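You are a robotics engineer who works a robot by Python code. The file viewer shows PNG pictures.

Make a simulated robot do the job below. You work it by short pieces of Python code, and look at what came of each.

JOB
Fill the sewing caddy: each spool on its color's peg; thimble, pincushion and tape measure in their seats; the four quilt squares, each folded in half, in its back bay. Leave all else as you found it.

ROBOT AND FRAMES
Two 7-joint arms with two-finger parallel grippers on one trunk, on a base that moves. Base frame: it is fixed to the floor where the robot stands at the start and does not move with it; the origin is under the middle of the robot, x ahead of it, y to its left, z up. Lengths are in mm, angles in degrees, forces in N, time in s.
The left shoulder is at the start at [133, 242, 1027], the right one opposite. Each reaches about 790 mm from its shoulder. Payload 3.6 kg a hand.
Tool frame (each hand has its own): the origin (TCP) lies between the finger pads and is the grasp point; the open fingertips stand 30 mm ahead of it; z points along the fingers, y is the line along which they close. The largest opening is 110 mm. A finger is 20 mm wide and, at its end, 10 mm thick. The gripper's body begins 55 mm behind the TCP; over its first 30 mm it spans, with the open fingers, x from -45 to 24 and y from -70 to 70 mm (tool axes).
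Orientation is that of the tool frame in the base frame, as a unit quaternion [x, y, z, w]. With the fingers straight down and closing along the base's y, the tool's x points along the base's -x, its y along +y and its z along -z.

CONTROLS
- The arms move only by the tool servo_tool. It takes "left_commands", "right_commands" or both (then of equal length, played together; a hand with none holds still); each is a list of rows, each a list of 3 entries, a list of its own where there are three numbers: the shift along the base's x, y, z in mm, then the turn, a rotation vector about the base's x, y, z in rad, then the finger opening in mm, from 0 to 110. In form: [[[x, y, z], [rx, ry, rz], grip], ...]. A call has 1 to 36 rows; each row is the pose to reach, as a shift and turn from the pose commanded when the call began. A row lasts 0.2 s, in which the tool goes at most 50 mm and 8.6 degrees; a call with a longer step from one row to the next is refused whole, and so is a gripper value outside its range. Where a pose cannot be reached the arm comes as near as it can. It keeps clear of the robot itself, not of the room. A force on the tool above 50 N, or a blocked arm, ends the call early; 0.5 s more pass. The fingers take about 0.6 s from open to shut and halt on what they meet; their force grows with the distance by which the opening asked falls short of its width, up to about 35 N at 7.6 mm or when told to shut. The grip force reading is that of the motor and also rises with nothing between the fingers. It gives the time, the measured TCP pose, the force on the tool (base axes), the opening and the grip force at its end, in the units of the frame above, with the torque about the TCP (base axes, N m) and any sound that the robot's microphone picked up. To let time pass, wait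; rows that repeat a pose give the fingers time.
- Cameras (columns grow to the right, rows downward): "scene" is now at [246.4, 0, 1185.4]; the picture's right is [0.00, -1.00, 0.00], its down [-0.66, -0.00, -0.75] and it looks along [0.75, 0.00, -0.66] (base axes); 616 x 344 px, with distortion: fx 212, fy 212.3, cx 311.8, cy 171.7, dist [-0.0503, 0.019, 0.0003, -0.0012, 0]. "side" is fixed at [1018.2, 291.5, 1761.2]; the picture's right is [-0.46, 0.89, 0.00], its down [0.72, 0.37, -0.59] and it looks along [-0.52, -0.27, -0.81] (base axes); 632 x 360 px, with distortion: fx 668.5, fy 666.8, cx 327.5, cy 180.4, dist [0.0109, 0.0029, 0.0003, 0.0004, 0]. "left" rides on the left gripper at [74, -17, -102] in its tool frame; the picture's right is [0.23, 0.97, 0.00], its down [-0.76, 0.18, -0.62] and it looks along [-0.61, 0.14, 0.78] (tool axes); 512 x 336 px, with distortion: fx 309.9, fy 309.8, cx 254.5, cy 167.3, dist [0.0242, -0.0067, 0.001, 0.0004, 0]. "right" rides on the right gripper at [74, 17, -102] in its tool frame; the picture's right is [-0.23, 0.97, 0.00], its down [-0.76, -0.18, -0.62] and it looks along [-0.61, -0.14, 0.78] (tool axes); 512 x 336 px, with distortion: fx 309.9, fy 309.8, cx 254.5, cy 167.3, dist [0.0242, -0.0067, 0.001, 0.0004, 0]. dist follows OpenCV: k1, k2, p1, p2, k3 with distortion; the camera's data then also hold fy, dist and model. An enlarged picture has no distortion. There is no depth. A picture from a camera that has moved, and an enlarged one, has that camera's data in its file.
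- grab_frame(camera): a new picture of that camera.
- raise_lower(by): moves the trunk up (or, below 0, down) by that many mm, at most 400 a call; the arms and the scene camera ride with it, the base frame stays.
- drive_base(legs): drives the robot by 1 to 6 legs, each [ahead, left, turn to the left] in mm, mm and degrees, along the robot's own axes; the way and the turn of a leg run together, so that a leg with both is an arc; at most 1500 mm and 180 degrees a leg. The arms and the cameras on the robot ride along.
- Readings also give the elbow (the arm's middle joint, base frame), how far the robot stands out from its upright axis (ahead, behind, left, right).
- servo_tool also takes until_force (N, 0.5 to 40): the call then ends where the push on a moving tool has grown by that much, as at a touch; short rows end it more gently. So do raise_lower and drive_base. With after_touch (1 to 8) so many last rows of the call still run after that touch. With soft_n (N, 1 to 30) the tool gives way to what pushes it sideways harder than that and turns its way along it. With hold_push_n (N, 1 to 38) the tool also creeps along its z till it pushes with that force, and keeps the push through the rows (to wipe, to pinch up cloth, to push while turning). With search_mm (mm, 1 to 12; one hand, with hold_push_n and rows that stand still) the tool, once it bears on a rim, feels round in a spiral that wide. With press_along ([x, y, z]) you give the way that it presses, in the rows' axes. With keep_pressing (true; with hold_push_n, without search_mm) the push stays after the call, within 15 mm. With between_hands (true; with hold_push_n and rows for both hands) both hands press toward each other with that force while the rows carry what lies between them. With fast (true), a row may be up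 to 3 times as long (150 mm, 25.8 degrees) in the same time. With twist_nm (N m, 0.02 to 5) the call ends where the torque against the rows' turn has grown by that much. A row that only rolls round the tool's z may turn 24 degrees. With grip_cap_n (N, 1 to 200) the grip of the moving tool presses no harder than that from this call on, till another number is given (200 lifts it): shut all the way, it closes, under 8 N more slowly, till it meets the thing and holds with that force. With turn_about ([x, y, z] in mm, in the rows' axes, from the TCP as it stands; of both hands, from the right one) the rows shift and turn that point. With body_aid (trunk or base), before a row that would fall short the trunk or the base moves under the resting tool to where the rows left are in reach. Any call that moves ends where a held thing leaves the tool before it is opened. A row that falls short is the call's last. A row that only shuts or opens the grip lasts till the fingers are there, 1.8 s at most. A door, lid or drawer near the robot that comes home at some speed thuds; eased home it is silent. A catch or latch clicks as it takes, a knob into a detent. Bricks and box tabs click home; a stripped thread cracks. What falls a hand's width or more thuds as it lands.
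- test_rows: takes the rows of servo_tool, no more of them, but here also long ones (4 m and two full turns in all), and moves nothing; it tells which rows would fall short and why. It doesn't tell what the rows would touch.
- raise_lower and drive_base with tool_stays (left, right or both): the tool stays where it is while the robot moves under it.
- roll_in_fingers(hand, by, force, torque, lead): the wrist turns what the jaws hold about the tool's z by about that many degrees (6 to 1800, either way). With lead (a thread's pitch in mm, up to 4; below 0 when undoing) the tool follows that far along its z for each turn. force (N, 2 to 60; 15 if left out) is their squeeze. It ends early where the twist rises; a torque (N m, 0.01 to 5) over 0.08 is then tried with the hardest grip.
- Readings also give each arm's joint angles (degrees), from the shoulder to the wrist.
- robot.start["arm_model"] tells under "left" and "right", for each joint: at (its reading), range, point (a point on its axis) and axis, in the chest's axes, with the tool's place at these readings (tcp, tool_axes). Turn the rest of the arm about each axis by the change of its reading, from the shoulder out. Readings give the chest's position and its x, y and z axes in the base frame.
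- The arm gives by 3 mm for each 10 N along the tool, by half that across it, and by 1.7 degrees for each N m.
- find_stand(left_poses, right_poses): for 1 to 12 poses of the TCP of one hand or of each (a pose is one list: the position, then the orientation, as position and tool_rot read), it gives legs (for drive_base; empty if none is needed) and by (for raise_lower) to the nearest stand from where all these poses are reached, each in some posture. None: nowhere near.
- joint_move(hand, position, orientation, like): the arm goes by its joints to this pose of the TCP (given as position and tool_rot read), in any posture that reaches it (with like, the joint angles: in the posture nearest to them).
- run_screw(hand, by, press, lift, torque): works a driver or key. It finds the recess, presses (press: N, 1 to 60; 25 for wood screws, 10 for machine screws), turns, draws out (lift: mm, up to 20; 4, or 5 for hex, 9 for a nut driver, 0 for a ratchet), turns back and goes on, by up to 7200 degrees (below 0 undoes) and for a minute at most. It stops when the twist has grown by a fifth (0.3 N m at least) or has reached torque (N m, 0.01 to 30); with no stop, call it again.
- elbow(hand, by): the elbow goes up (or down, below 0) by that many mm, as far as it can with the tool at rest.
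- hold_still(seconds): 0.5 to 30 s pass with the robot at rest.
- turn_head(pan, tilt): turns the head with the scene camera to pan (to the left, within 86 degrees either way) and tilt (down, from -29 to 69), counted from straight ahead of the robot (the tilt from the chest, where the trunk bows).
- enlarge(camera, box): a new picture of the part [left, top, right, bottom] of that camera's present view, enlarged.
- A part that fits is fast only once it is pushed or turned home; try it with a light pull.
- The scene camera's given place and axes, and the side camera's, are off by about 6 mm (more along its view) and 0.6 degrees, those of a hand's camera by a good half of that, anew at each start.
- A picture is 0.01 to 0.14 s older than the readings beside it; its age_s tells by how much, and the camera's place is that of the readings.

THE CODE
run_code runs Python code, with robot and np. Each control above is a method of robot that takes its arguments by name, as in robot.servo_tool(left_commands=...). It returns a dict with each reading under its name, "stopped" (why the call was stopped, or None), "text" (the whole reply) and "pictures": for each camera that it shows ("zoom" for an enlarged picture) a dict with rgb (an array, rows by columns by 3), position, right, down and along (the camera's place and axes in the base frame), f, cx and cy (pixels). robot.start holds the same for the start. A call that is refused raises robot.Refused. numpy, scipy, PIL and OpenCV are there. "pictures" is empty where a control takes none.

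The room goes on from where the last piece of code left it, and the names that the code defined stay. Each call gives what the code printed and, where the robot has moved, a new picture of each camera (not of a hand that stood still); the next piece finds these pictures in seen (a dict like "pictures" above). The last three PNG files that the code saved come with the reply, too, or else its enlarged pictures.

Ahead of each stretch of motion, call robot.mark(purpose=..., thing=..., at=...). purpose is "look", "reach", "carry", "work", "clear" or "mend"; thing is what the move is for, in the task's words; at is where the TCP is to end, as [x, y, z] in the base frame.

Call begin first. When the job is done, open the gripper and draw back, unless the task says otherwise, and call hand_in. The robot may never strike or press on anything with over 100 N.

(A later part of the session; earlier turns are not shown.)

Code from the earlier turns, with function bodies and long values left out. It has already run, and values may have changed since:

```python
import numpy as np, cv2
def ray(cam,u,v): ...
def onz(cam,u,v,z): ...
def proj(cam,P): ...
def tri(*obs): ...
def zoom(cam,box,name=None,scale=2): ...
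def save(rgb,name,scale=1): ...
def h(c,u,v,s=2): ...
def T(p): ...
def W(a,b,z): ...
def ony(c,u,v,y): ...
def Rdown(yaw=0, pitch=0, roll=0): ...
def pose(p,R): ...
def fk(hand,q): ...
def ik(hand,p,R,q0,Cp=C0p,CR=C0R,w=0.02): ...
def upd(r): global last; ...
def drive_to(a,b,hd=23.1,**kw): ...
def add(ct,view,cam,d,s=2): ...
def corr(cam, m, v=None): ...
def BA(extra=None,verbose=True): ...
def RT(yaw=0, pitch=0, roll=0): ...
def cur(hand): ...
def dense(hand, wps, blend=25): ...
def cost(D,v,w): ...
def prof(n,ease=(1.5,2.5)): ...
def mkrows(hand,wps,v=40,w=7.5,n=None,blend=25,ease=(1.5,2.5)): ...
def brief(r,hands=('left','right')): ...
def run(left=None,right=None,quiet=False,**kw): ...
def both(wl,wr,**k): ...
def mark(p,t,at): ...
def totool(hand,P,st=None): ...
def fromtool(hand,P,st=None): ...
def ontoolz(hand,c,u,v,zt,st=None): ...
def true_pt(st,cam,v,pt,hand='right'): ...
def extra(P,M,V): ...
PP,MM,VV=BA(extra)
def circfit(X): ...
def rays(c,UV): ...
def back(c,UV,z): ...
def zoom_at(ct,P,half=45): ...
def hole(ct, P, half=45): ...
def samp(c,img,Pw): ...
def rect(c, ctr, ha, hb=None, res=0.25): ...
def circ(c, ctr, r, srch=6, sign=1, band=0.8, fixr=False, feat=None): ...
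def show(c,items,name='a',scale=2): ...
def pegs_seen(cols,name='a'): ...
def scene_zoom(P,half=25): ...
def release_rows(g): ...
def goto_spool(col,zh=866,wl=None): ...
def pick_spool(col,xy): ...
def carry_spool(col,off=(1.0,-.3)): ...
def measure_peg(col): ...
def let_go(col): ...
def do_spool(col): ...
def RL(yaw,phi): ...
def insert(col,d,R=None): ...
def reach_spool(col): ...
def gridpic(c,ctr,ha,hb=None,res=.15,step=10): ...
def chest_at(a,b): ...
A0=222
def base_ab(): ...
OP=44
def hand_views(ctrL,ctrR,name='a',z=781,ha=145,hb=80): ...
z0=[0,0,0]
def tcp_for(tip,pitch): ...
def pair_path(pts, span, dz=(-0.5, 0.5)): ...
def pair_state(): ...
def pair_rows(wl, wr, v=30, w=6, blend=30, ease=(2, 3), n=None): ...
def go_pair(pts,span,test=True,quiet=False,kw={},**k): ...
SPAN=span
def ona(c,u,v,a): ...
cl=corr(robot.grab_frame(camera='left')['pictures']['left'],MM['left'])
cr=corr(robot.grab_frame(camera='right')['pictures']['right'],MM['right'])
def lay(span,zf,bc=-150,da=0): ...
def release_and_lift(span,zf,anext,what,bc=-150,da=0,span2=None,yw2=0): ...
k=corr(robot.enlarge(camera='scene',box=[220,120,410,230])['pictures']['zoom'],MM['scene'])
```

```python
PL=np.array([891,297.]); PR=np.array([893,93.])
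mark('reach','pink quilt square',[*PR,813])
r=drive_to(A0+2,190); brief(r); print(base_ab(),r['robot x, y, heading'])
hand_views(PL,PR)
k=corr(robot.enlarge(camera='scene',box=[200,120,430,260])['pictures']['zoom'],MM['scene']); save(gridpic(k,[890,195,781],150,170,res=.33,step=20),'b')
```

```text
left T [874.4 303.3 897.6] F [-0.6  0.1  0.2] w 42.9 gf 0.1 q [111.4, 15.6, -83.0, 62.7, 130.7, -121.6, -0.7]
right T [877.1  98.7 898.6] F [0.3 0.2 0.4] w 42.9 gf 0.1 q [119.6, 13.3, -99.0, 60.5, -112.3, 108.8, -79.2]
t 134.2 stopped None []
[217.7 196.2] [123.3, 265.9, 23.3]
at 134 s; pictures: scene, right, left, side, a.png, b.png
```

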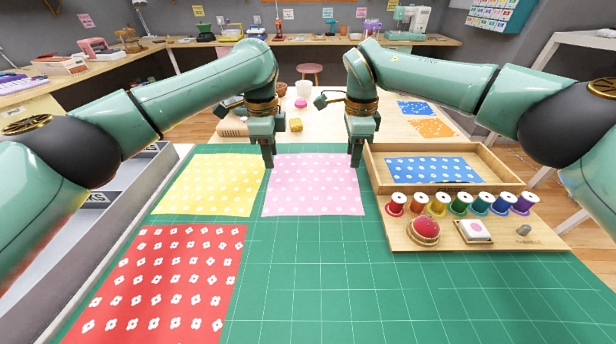

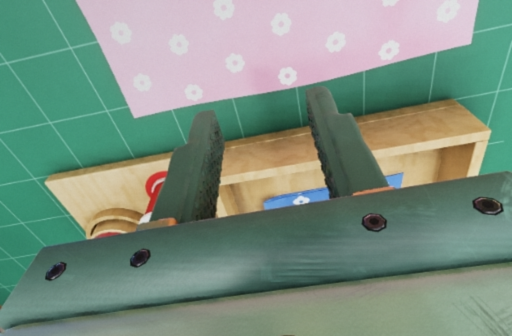

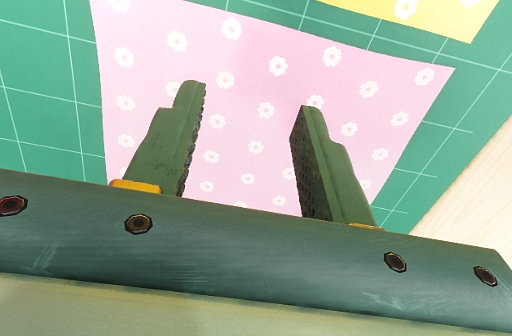

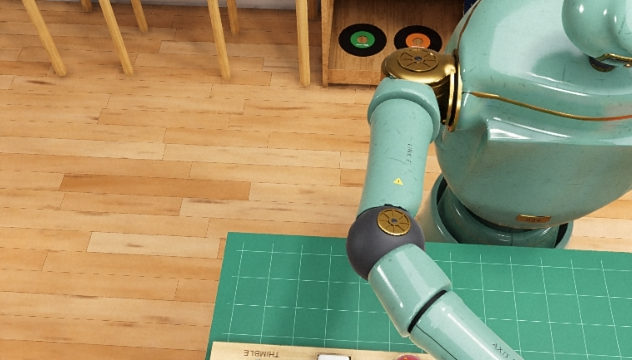

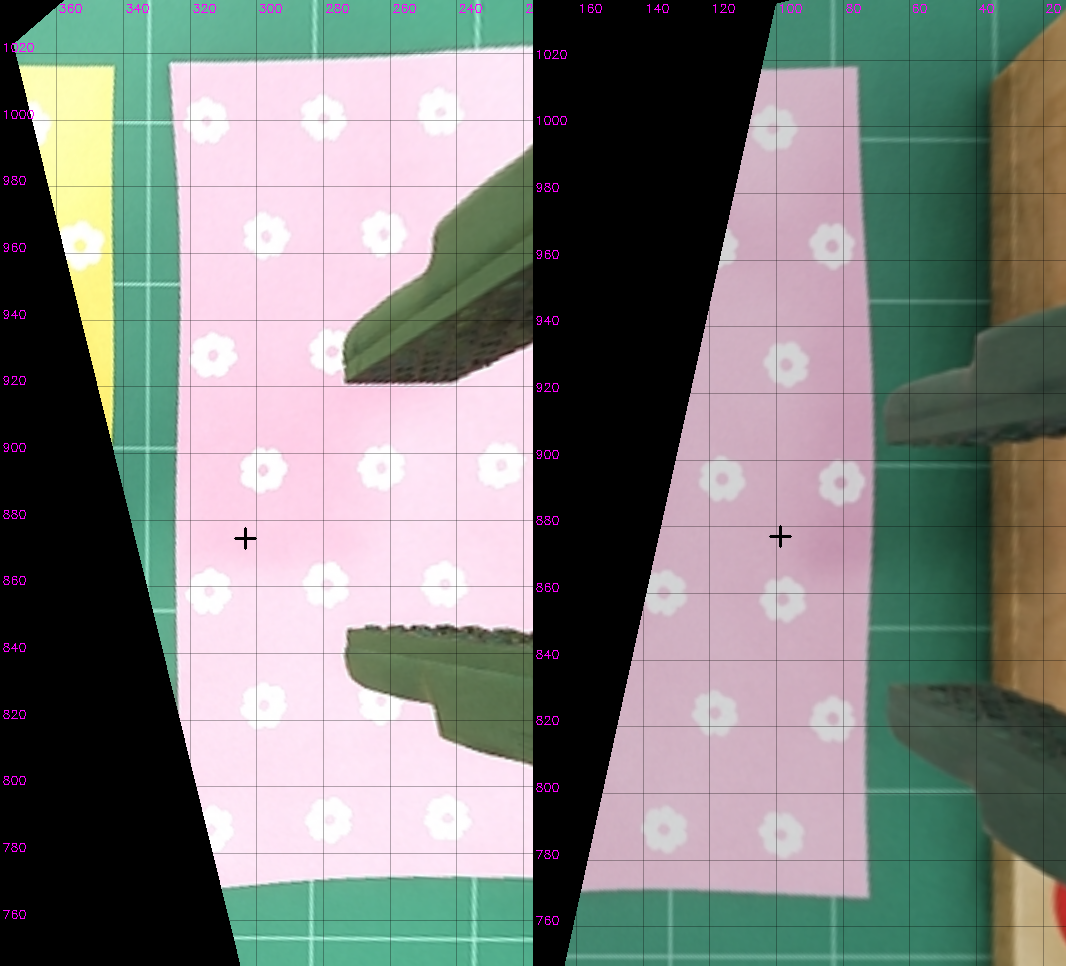

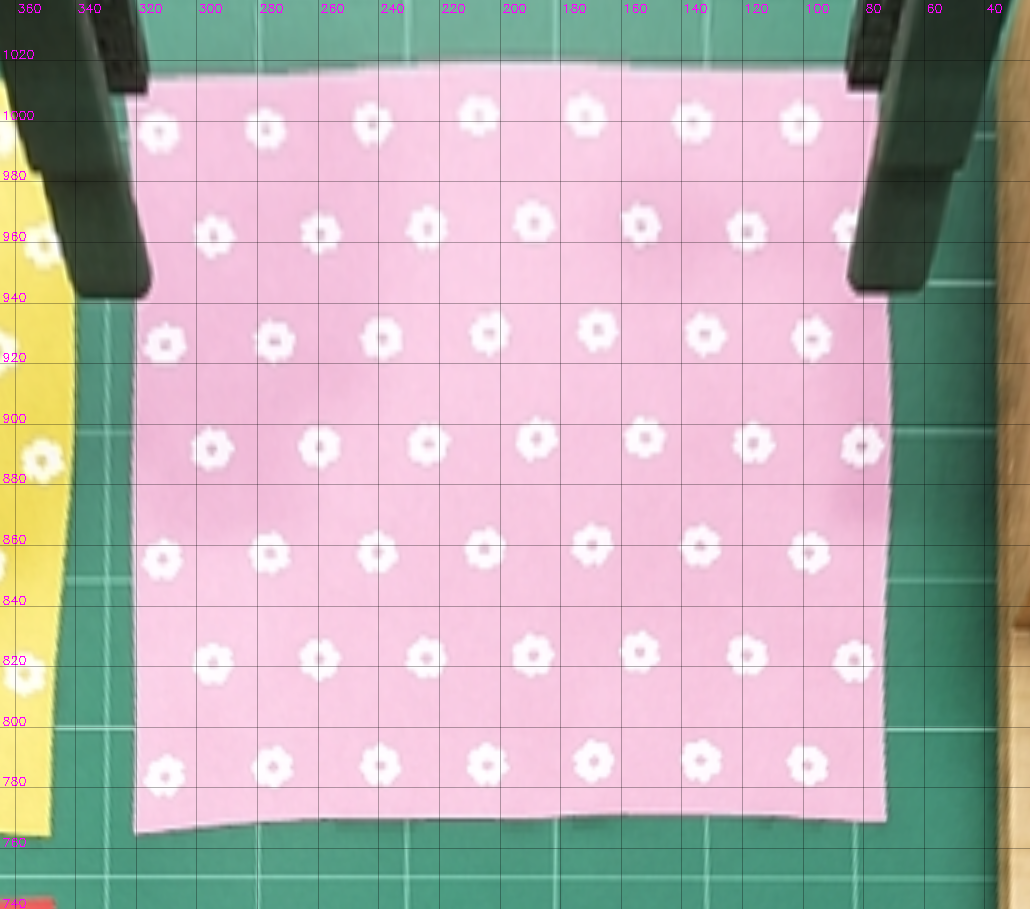

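```python
def pinch(PL,PR,what,zl=814,zr=815):
    d=PL-PR; R=RT(-90+np.degrees(np.arctan2(-d[0],d[1])))
    mark('reach',what,[*PR,813])
    l,rr=pair_rows([([*PL,845],R,OP),([*PL,zl],R,OP)],[([*PR,845],R,OP),([*PR,zr],R,OP)],v=24,ease=(1.5,3))
    t=robot.test_rows(left_commands=l,right_commands=rr)['text']; assert 'short' not in t,t
    run(left=l,right=rr)
    mark('work',what,[*PR,813])
    r=run(left=[[z0,z0,OP]]*3,right=[[z0,z0,OP]]*3,hold_push_n=6)
    assert r['left_force'][2]>3 and r['right_force'][2]>3
    rows=[[z0,z0,g] for g in (30,15,0,0)]
    return run(left=rows,right=rows,hold_push_n=6)
r=pinch(np.array([894.5,301.]),np.array([893.3,93.5]),'pink quilt square')
zoom('left',[100,0,420,210],'a'); zoom('right',[100,0,420,210],'b'); k=zoom('scene',[220,130,410,240],'c')
```

```text
left T [894.3 300.7 813.9] F [-0.3  0.   0.1] w 42.9 gf 0.0 q [102.2, 11.7, -81.5, 54.2, 117.9, -112.9, -11.6]
right T [893.3  92.9 814.9] F [-0.1  0.4  0.3] w 42.9 gf 0.0 q [110.6, 11.6, -99.8, 55.1, -113.6, 100.2, -77.6]
t 135.9 stopped None ["left joints allow a turn about the tool's z of: [160.0, -210.0]", "right joints allow a turn about the tool's z of: [260.0, -90.0]"]
left T [894.4 300.5 810.8] F [-2.2  0.7  8. ] w 42.9 gf 0.1 q [101.7, 11.5, -81.4, 53.7, 117.2, -112.4, -12.1]
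right T [892.7  92.9 814.6] F [1.5 0.7 5.7] w 42.9 gf 0.1 q [110.4, 11.5, -99.8, 54.9, -113.6, 100.0, -77.7]
t 136.9 stopped None ["left joints allow a turn about the tool's z of: [160.0, -210.0]", "right joints allow a turn about the tool's z of: [260.0, -90.0]"]
left T [894.  299.7 811. ] F [0.6 0.2 5.4] w 1.9 gf 35.0 q [101.7, 11.8, -81.4, 54.7, 116.9, -112.2, -11.7]
right T [893.4  93.3 814.5] F [1.3 0.3 5.3] w 1.9 gf 35.4 q [110.6, 11.3, -100.1, 54.8, -113.7, 100.2, -77.4]
t 139.0 stopped None ["left joints allow a turn about the tool's z of: [160.0, -210.0]", "right joints allow a turn about the tool's z of: [260.0, -90.0]"]
at 139 s; pictures: scene, right, left, side, a.png, b.png, c.png
```

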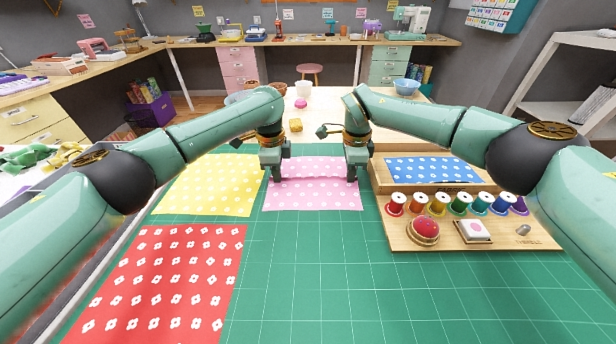

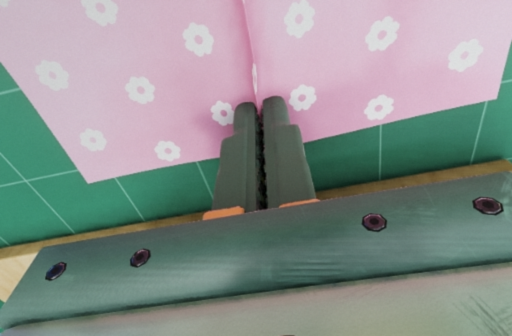

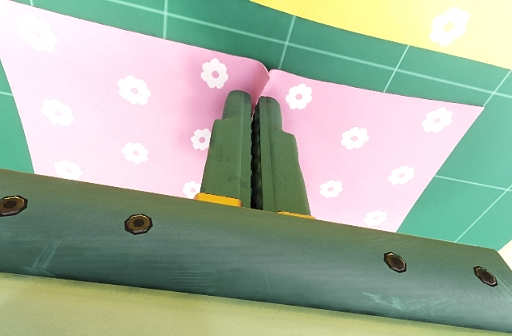

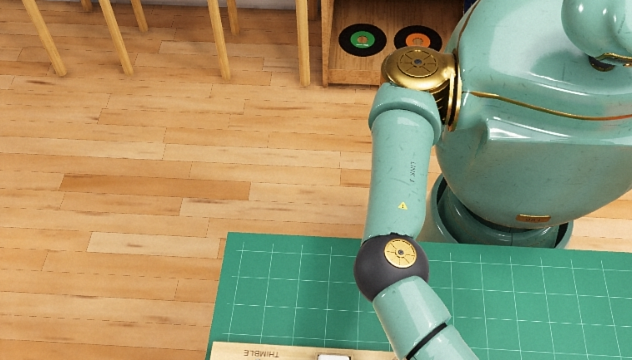

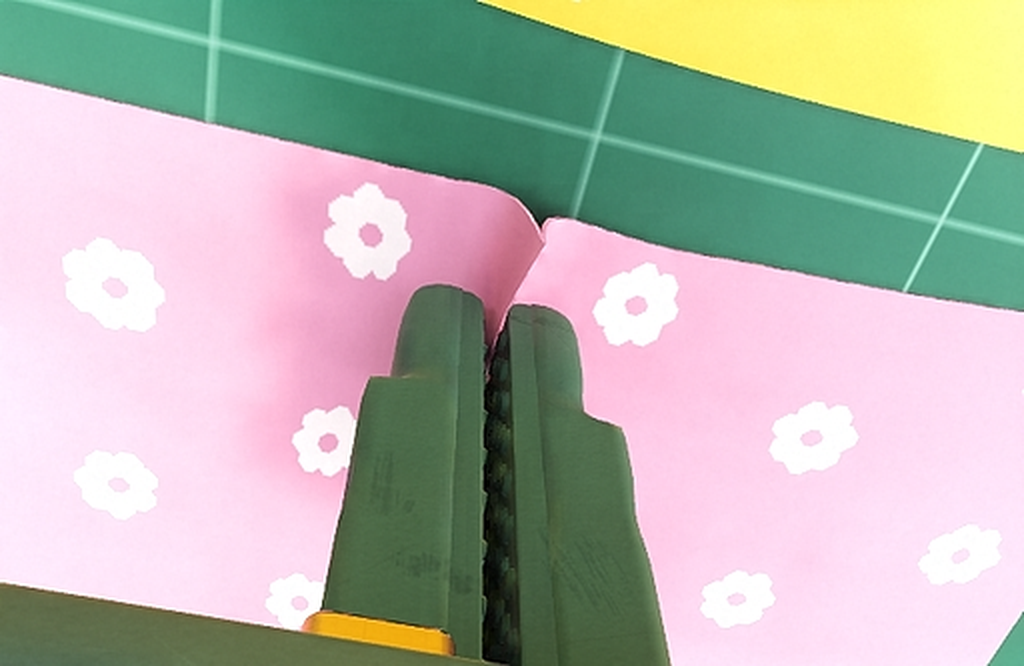

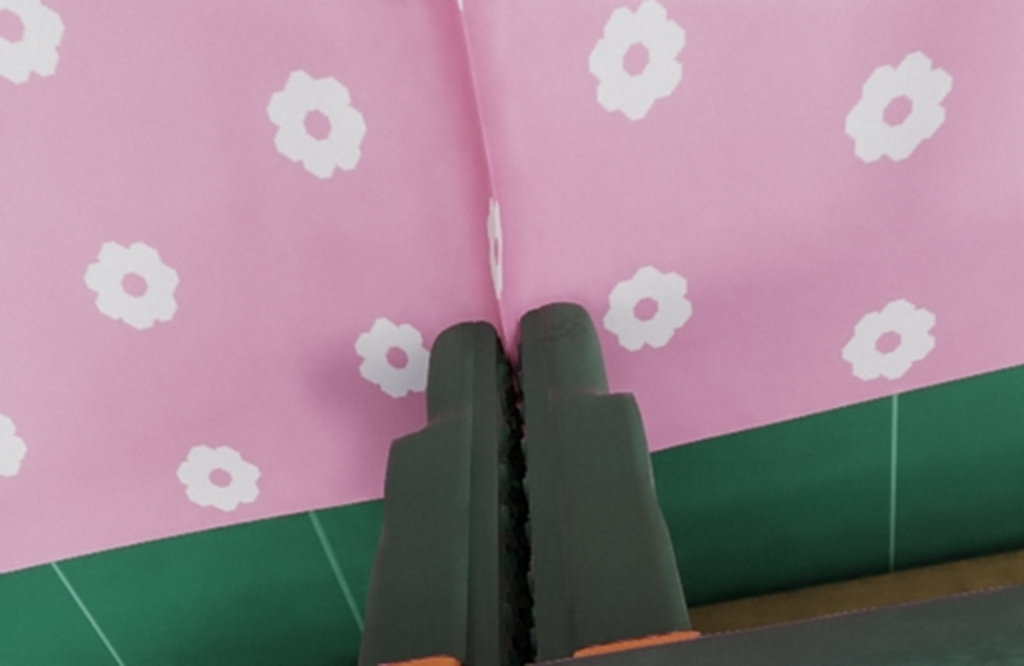

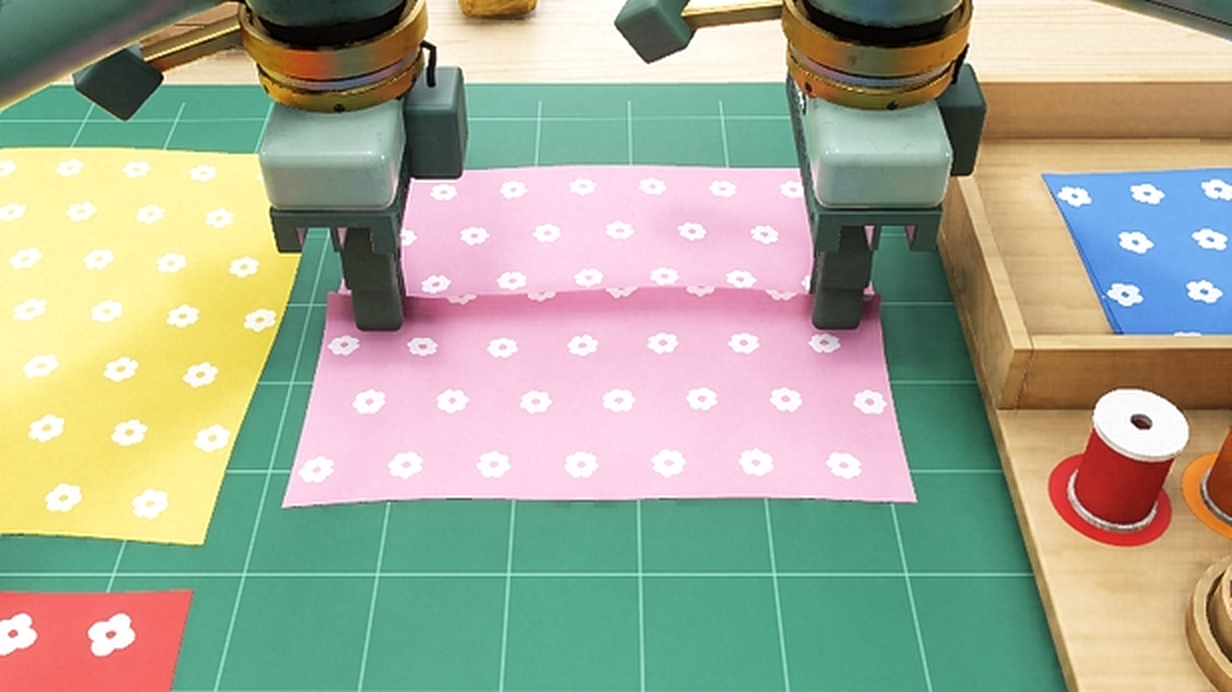

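```python
def lift_and_drive(what,aend=980):
    mid,span,yw=pair_state(); a0,bb=base_ab(); print(mid,span,yw)
    mark('work',what,[aend-11,bb-span/2,996])
    go_pair([(mid[0],mid[1],930,0 if mid[0]<800 else 4,yw,0),(aend,bb,968,22,0,0)],span,v=30,blend=40,quiet=True)
    k=zoom('scene',[220,70,410,200],'c')
    mark('carry',what,[aend-11,-150-span/2,996])
    r=drive_to(A0,-147); brief(r); print(base_ab(),r['robot x, y, heading'])
    k=corr(robot.enlarge(camera='scene',box=[220,85,410,205])['pictures']['zoom'],MM['scene']); save(k['rgb'],'a',2)
    save(gridpic(k,[915,-150,795],115,200,res=.4,step=20),'b')
    return span,k
SPAN,k=lift_and_drive('pink quilt square')
```

```text
[893.7 196.5 812.8] 206.44190466085126 -0.14922075161113918
left T [973.4 -50.8 991.7] F [-0.2 -0.4 -0.2] w 1.9 gf 34.9 q [117.7, 5.6, -75.0, 41.1, 106.7, -108.9, -21.4]
right T [ 970.4 -258.2  993. ] F [-0.1  0.5  0.3] w 1.9 gf 34.8 q [126.0, 5.5, -98.5, 41.0, -115.6, 97.4, -83.8]
t 144.2 stopped None []
[ 219.3 -149.8] [260.5, -51.7, 22.5]
at 144 s; pictures: scene, right, left, side, c.png, a.png, b.png
```

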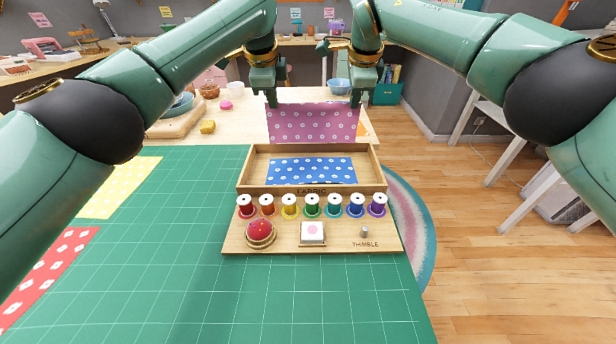

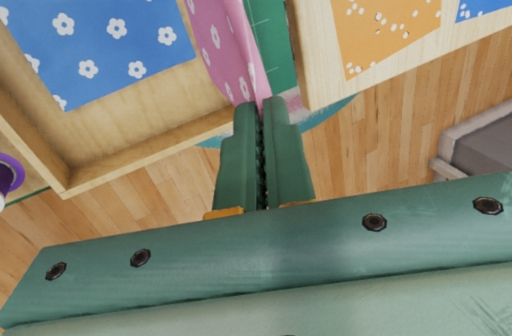

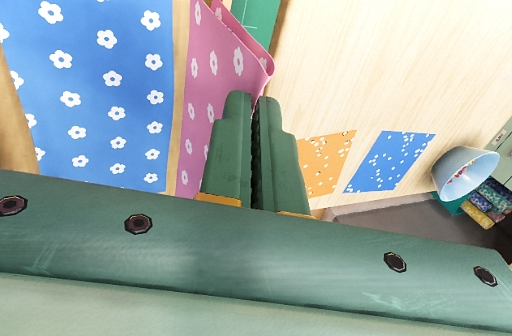

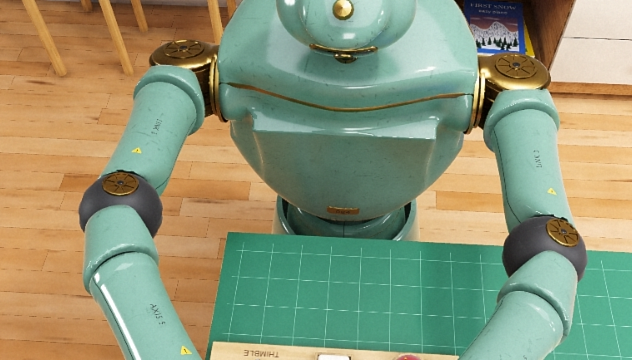

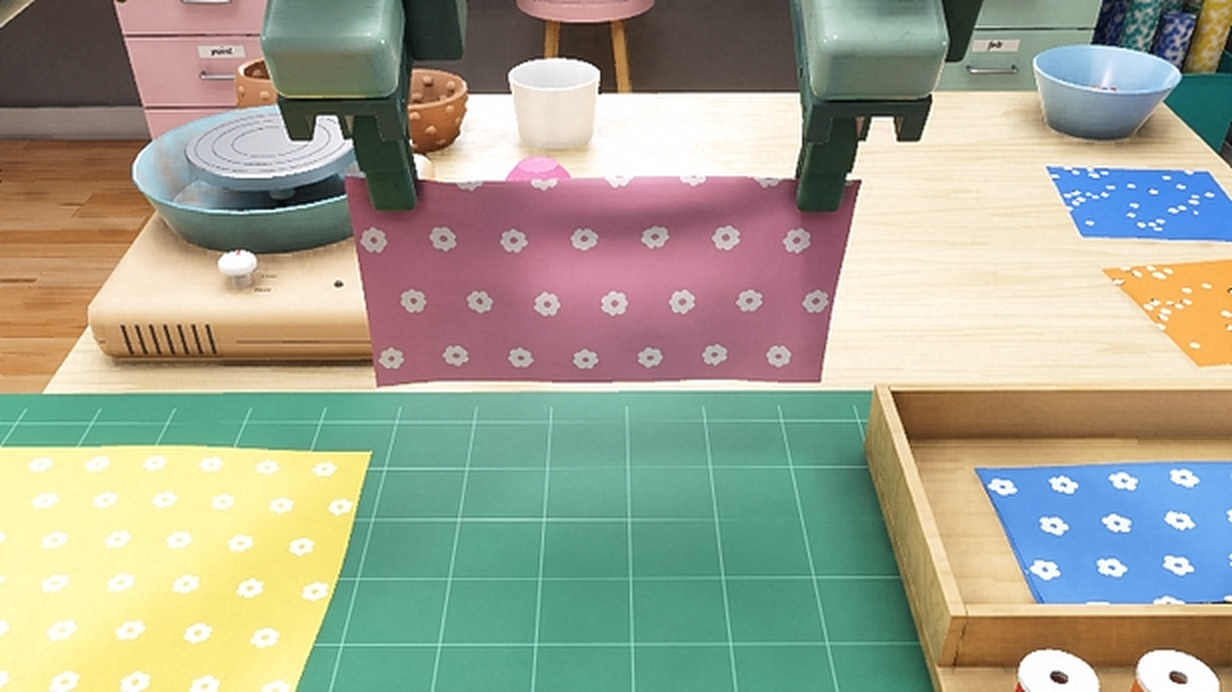

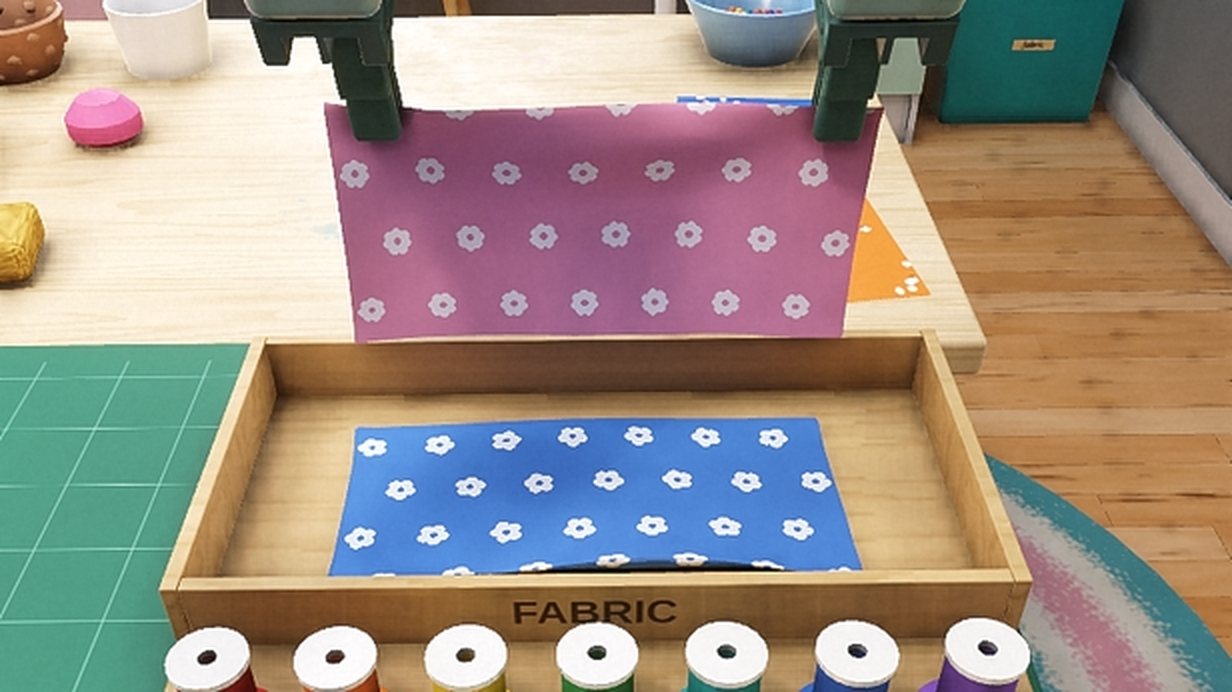

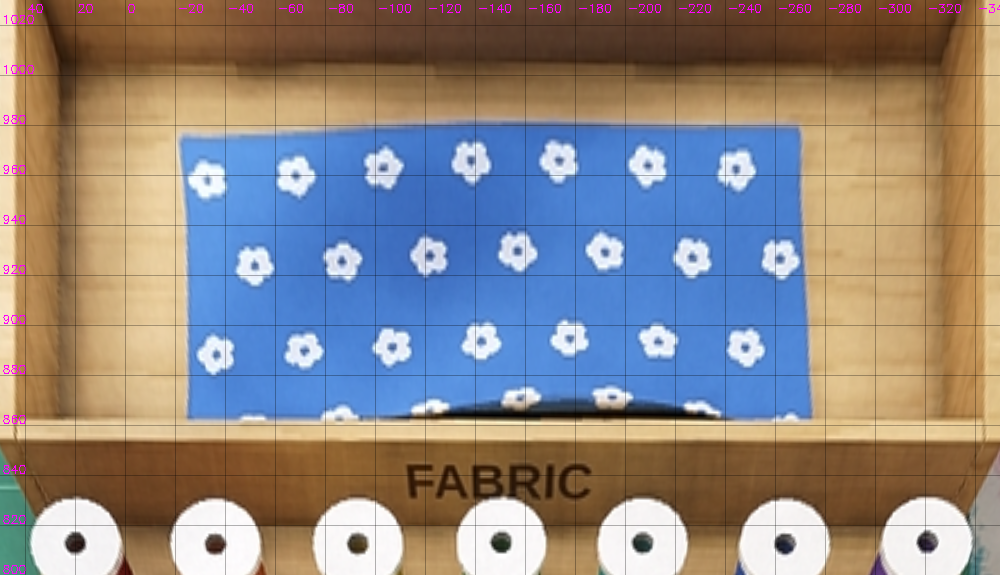

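```python
def lay(span,zf,bc=-149):
    pts=[(982,bc,zf+122,22,0,0),(956,bc,zf+101,22,0,0),(920,bc,zf+72,22,0,0),(887,bc,zf+37,21,0,0),(870,bc,zf+10,20,0,0)]
    return go_pair(pts,span,v=17,blend=15,ease=(2,3))
mark('carry','pink quilt square',[860,-149-SPAN/2,834])
r=lay(SPAN,796)
k=zoom('scene',[220,120,410,230],'a'); zoom('left',[0,0,512,230],'b'); zoom('right',[0,0,512,230],'c');
```

```text
left T [858.7 -45.7 833.2] F [-0.9  0.2  0.2] w 1.9 gf 34.9 q [101.6, 26.8, -83.4, 92.2, 97.8, -103.1, 7.7]
right T [ 859.7 -251.4  834.7] F [-0.4 -0.1  0.4] w 1.9 gf 34.9 q [115.0, 24.2, -101.7, 90.3, -128.0, 86.7, -46.4]
t 147.5 stopped None ["left joints allow a turn about the tool's z of: [180.0, -170.0]", "right joints allow a turn about the tool's z of: [240.0, -130.0]"]
at 148 s; pictures: scene, right, left, side, a.png, b.png, c.png
```

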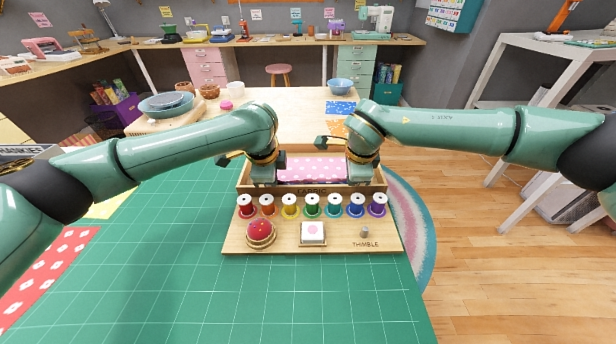

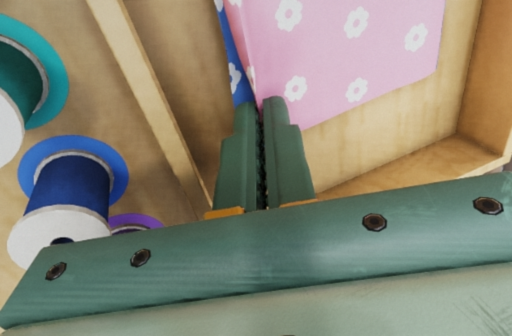

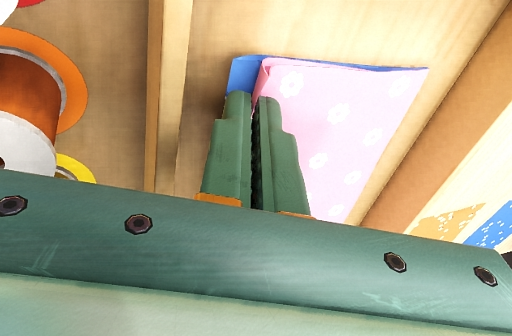

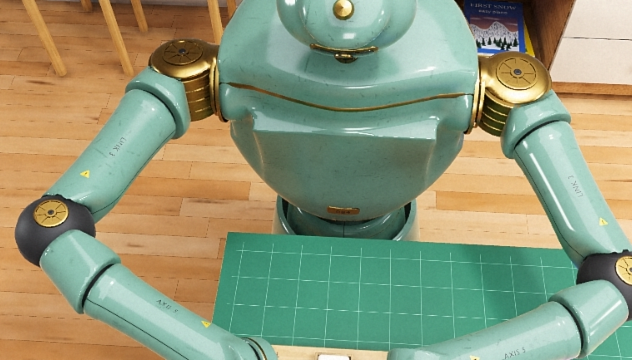

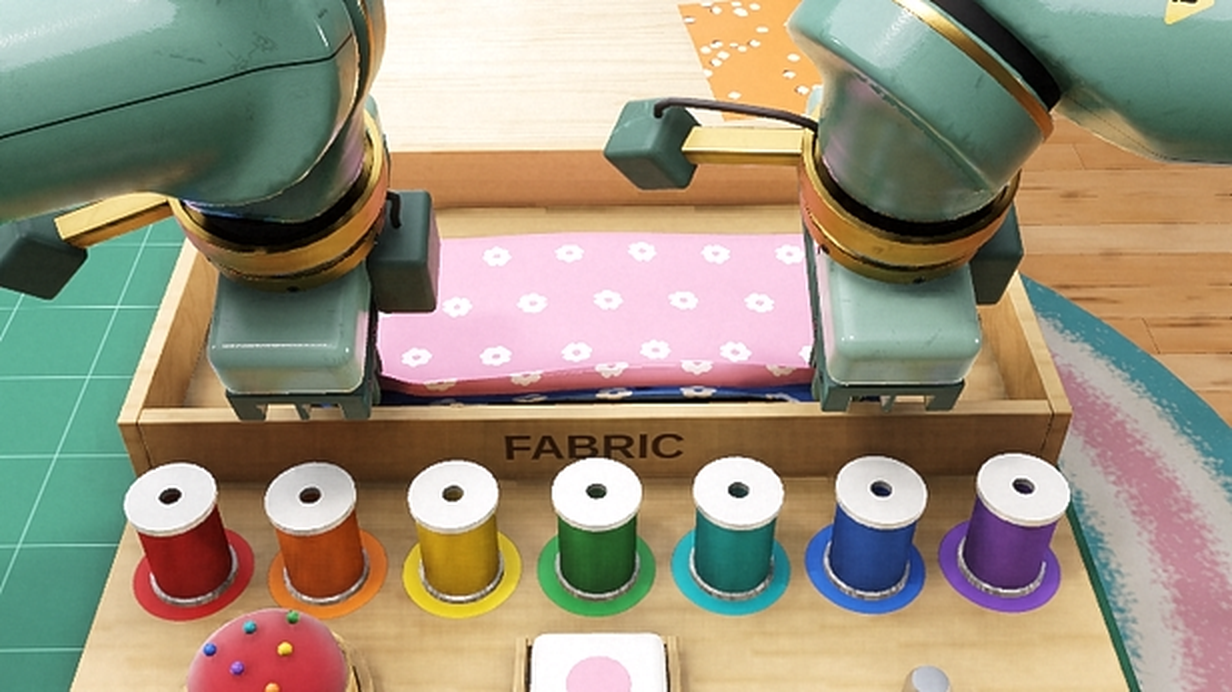

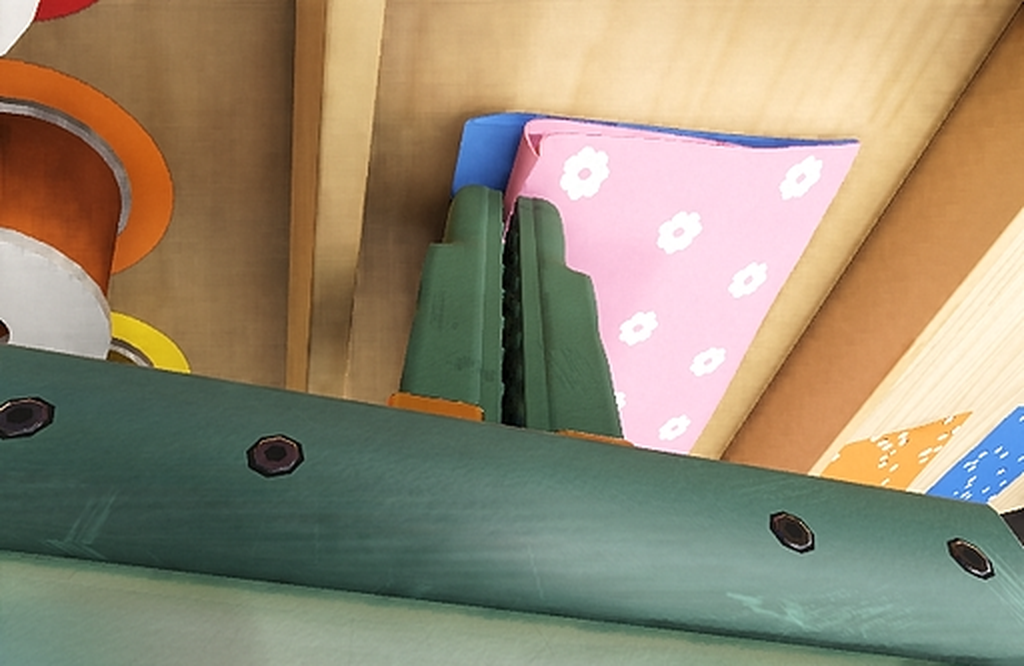

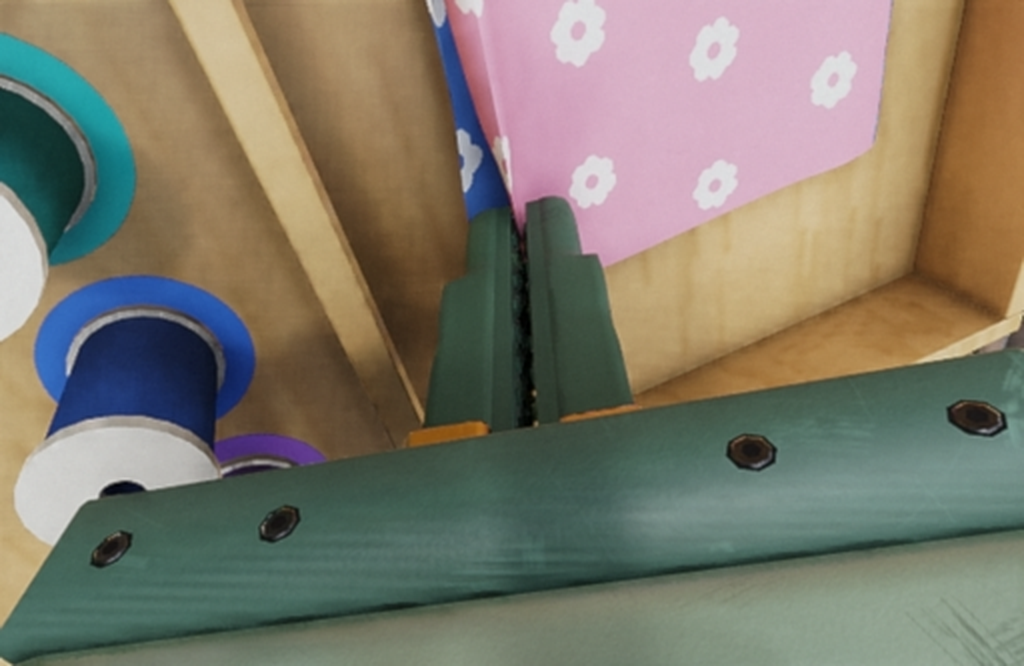

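```python
r=release_and_lift(SPAN,796,885,'pink quilt square',bc=-149)
k=zoom('scene',[220,120,410,230],'a'); zoom('left',[0,0,512,230],'b')
robot.mark(purpose='look',thing='way to the yellow and red quilt squares',at=[float(x) for x in cur('left')[0]])
r=upd(robot.turn_head(pan=50,tilt=45))
hv=corr(robot.grab_frame(camera='scene')['pictures']['scene'],MM['scene']); save(hv['rgb'],'c',2); print(T(hv['position']))
```

```text
left T [885.  -45.3 897.7] F [-0.6 -0.3 -0.2] w 42.9 gf 0.1 q [111.4, 14.7, -82.7, 59.8, 130.4, -121.5, -2.5]
right T [ 885.2 -252.5  898.9] F [-0.3  0.1 -0.1] w 42.9 gf 0.1 q [121.4, 11.6, -103.3, 57.3, -107.6, 106.8, -80.6]
t 150.3 stopped None ["left joints allow a turn about the tool's z of: [190.0, -200.0]", "right joints allow a turn about the tool's z of: [270.0, -90.0]"]
[ 430.6  -89.7 1186.8]
at 152 s; pictures: scene, right, left, side, a.png, b.png, c.png
```

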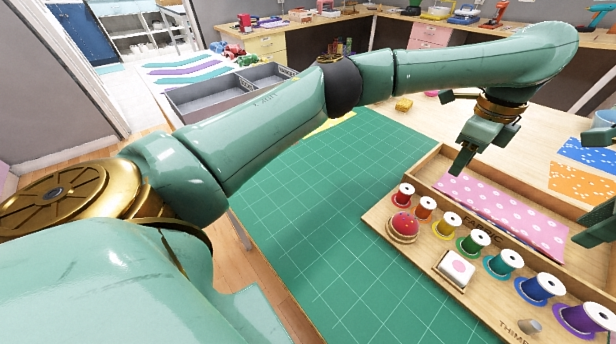

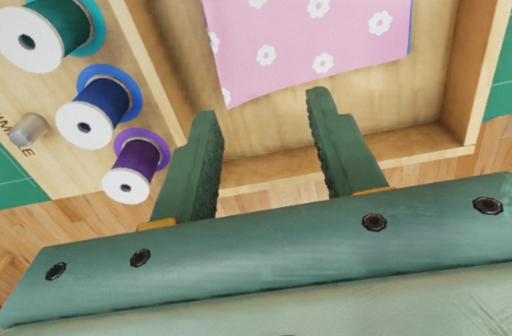

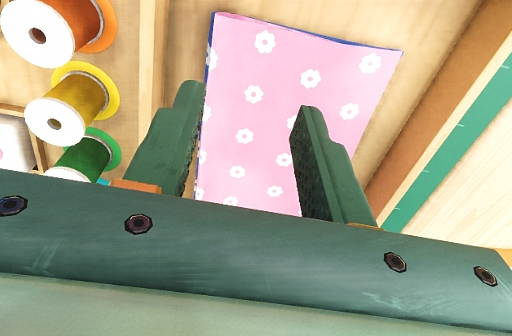

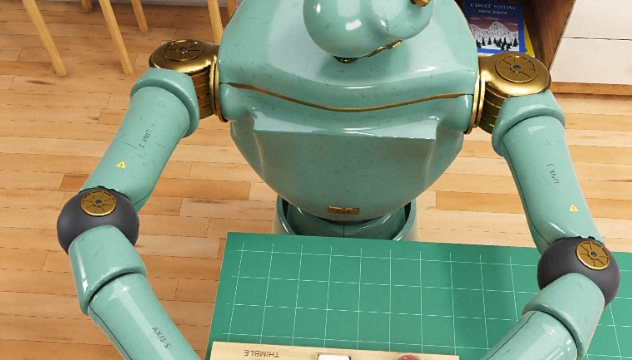

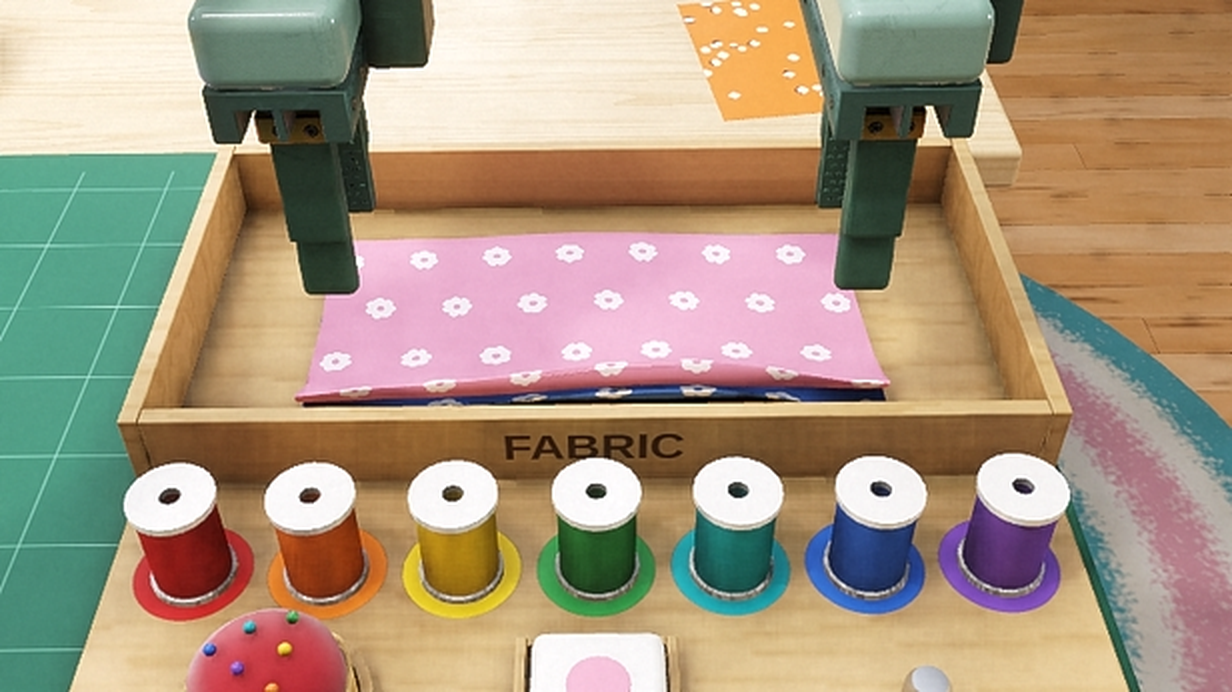

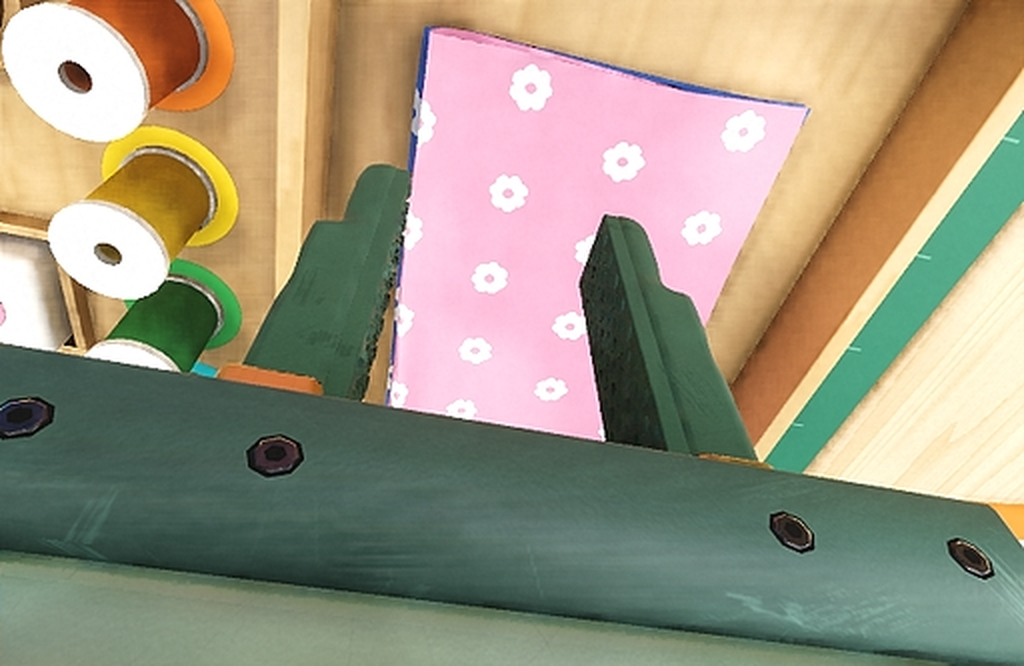

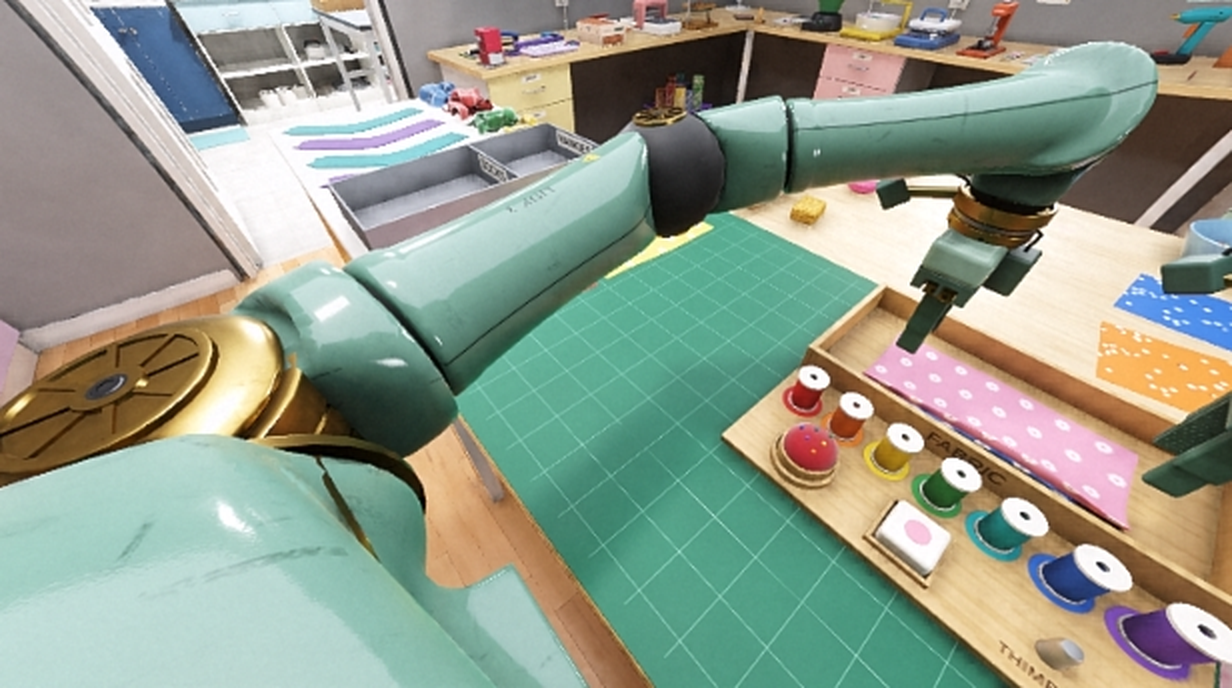

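```python
hz=corr(robot.enlarge(camera='scene',box=[110,40,330,170])['pictures']['zoom'],MM['scene']); save(hz['rgb'],'a',2)
hz2=corr(robot.enlarge(camera='scene',box=[410,160,590,280])['pictures']['zoom'],MM['scene']); save(hz2['rgb'],'b',2)
print('white table front',[T(onz(*h(hv,u,v),779)) for u,v in[(268,135),(305,185),(345,255)]])
print('our edge',[T(onz(*h(hv,u,v),779)) for u,v in[(462,410),(640,670)]],'leg',T(onz(*h(hv,496,501),0)))
import glob; print(sorted(glob.glob('*scene*'))[-30:])
```

```text
white table front [array([ 466.5, 1532.1,  779. ]), array([ 471.7, 1084.8,  779. ]), array([460.5, 712.5, 779. ])]
our edge [array([472.9, 262.4, 779. ]), array([467.1, -59.7, 779. ])] leg [484.8 567.5   0. ]
[]
at 152 s; pictures: a.png, b.png
```

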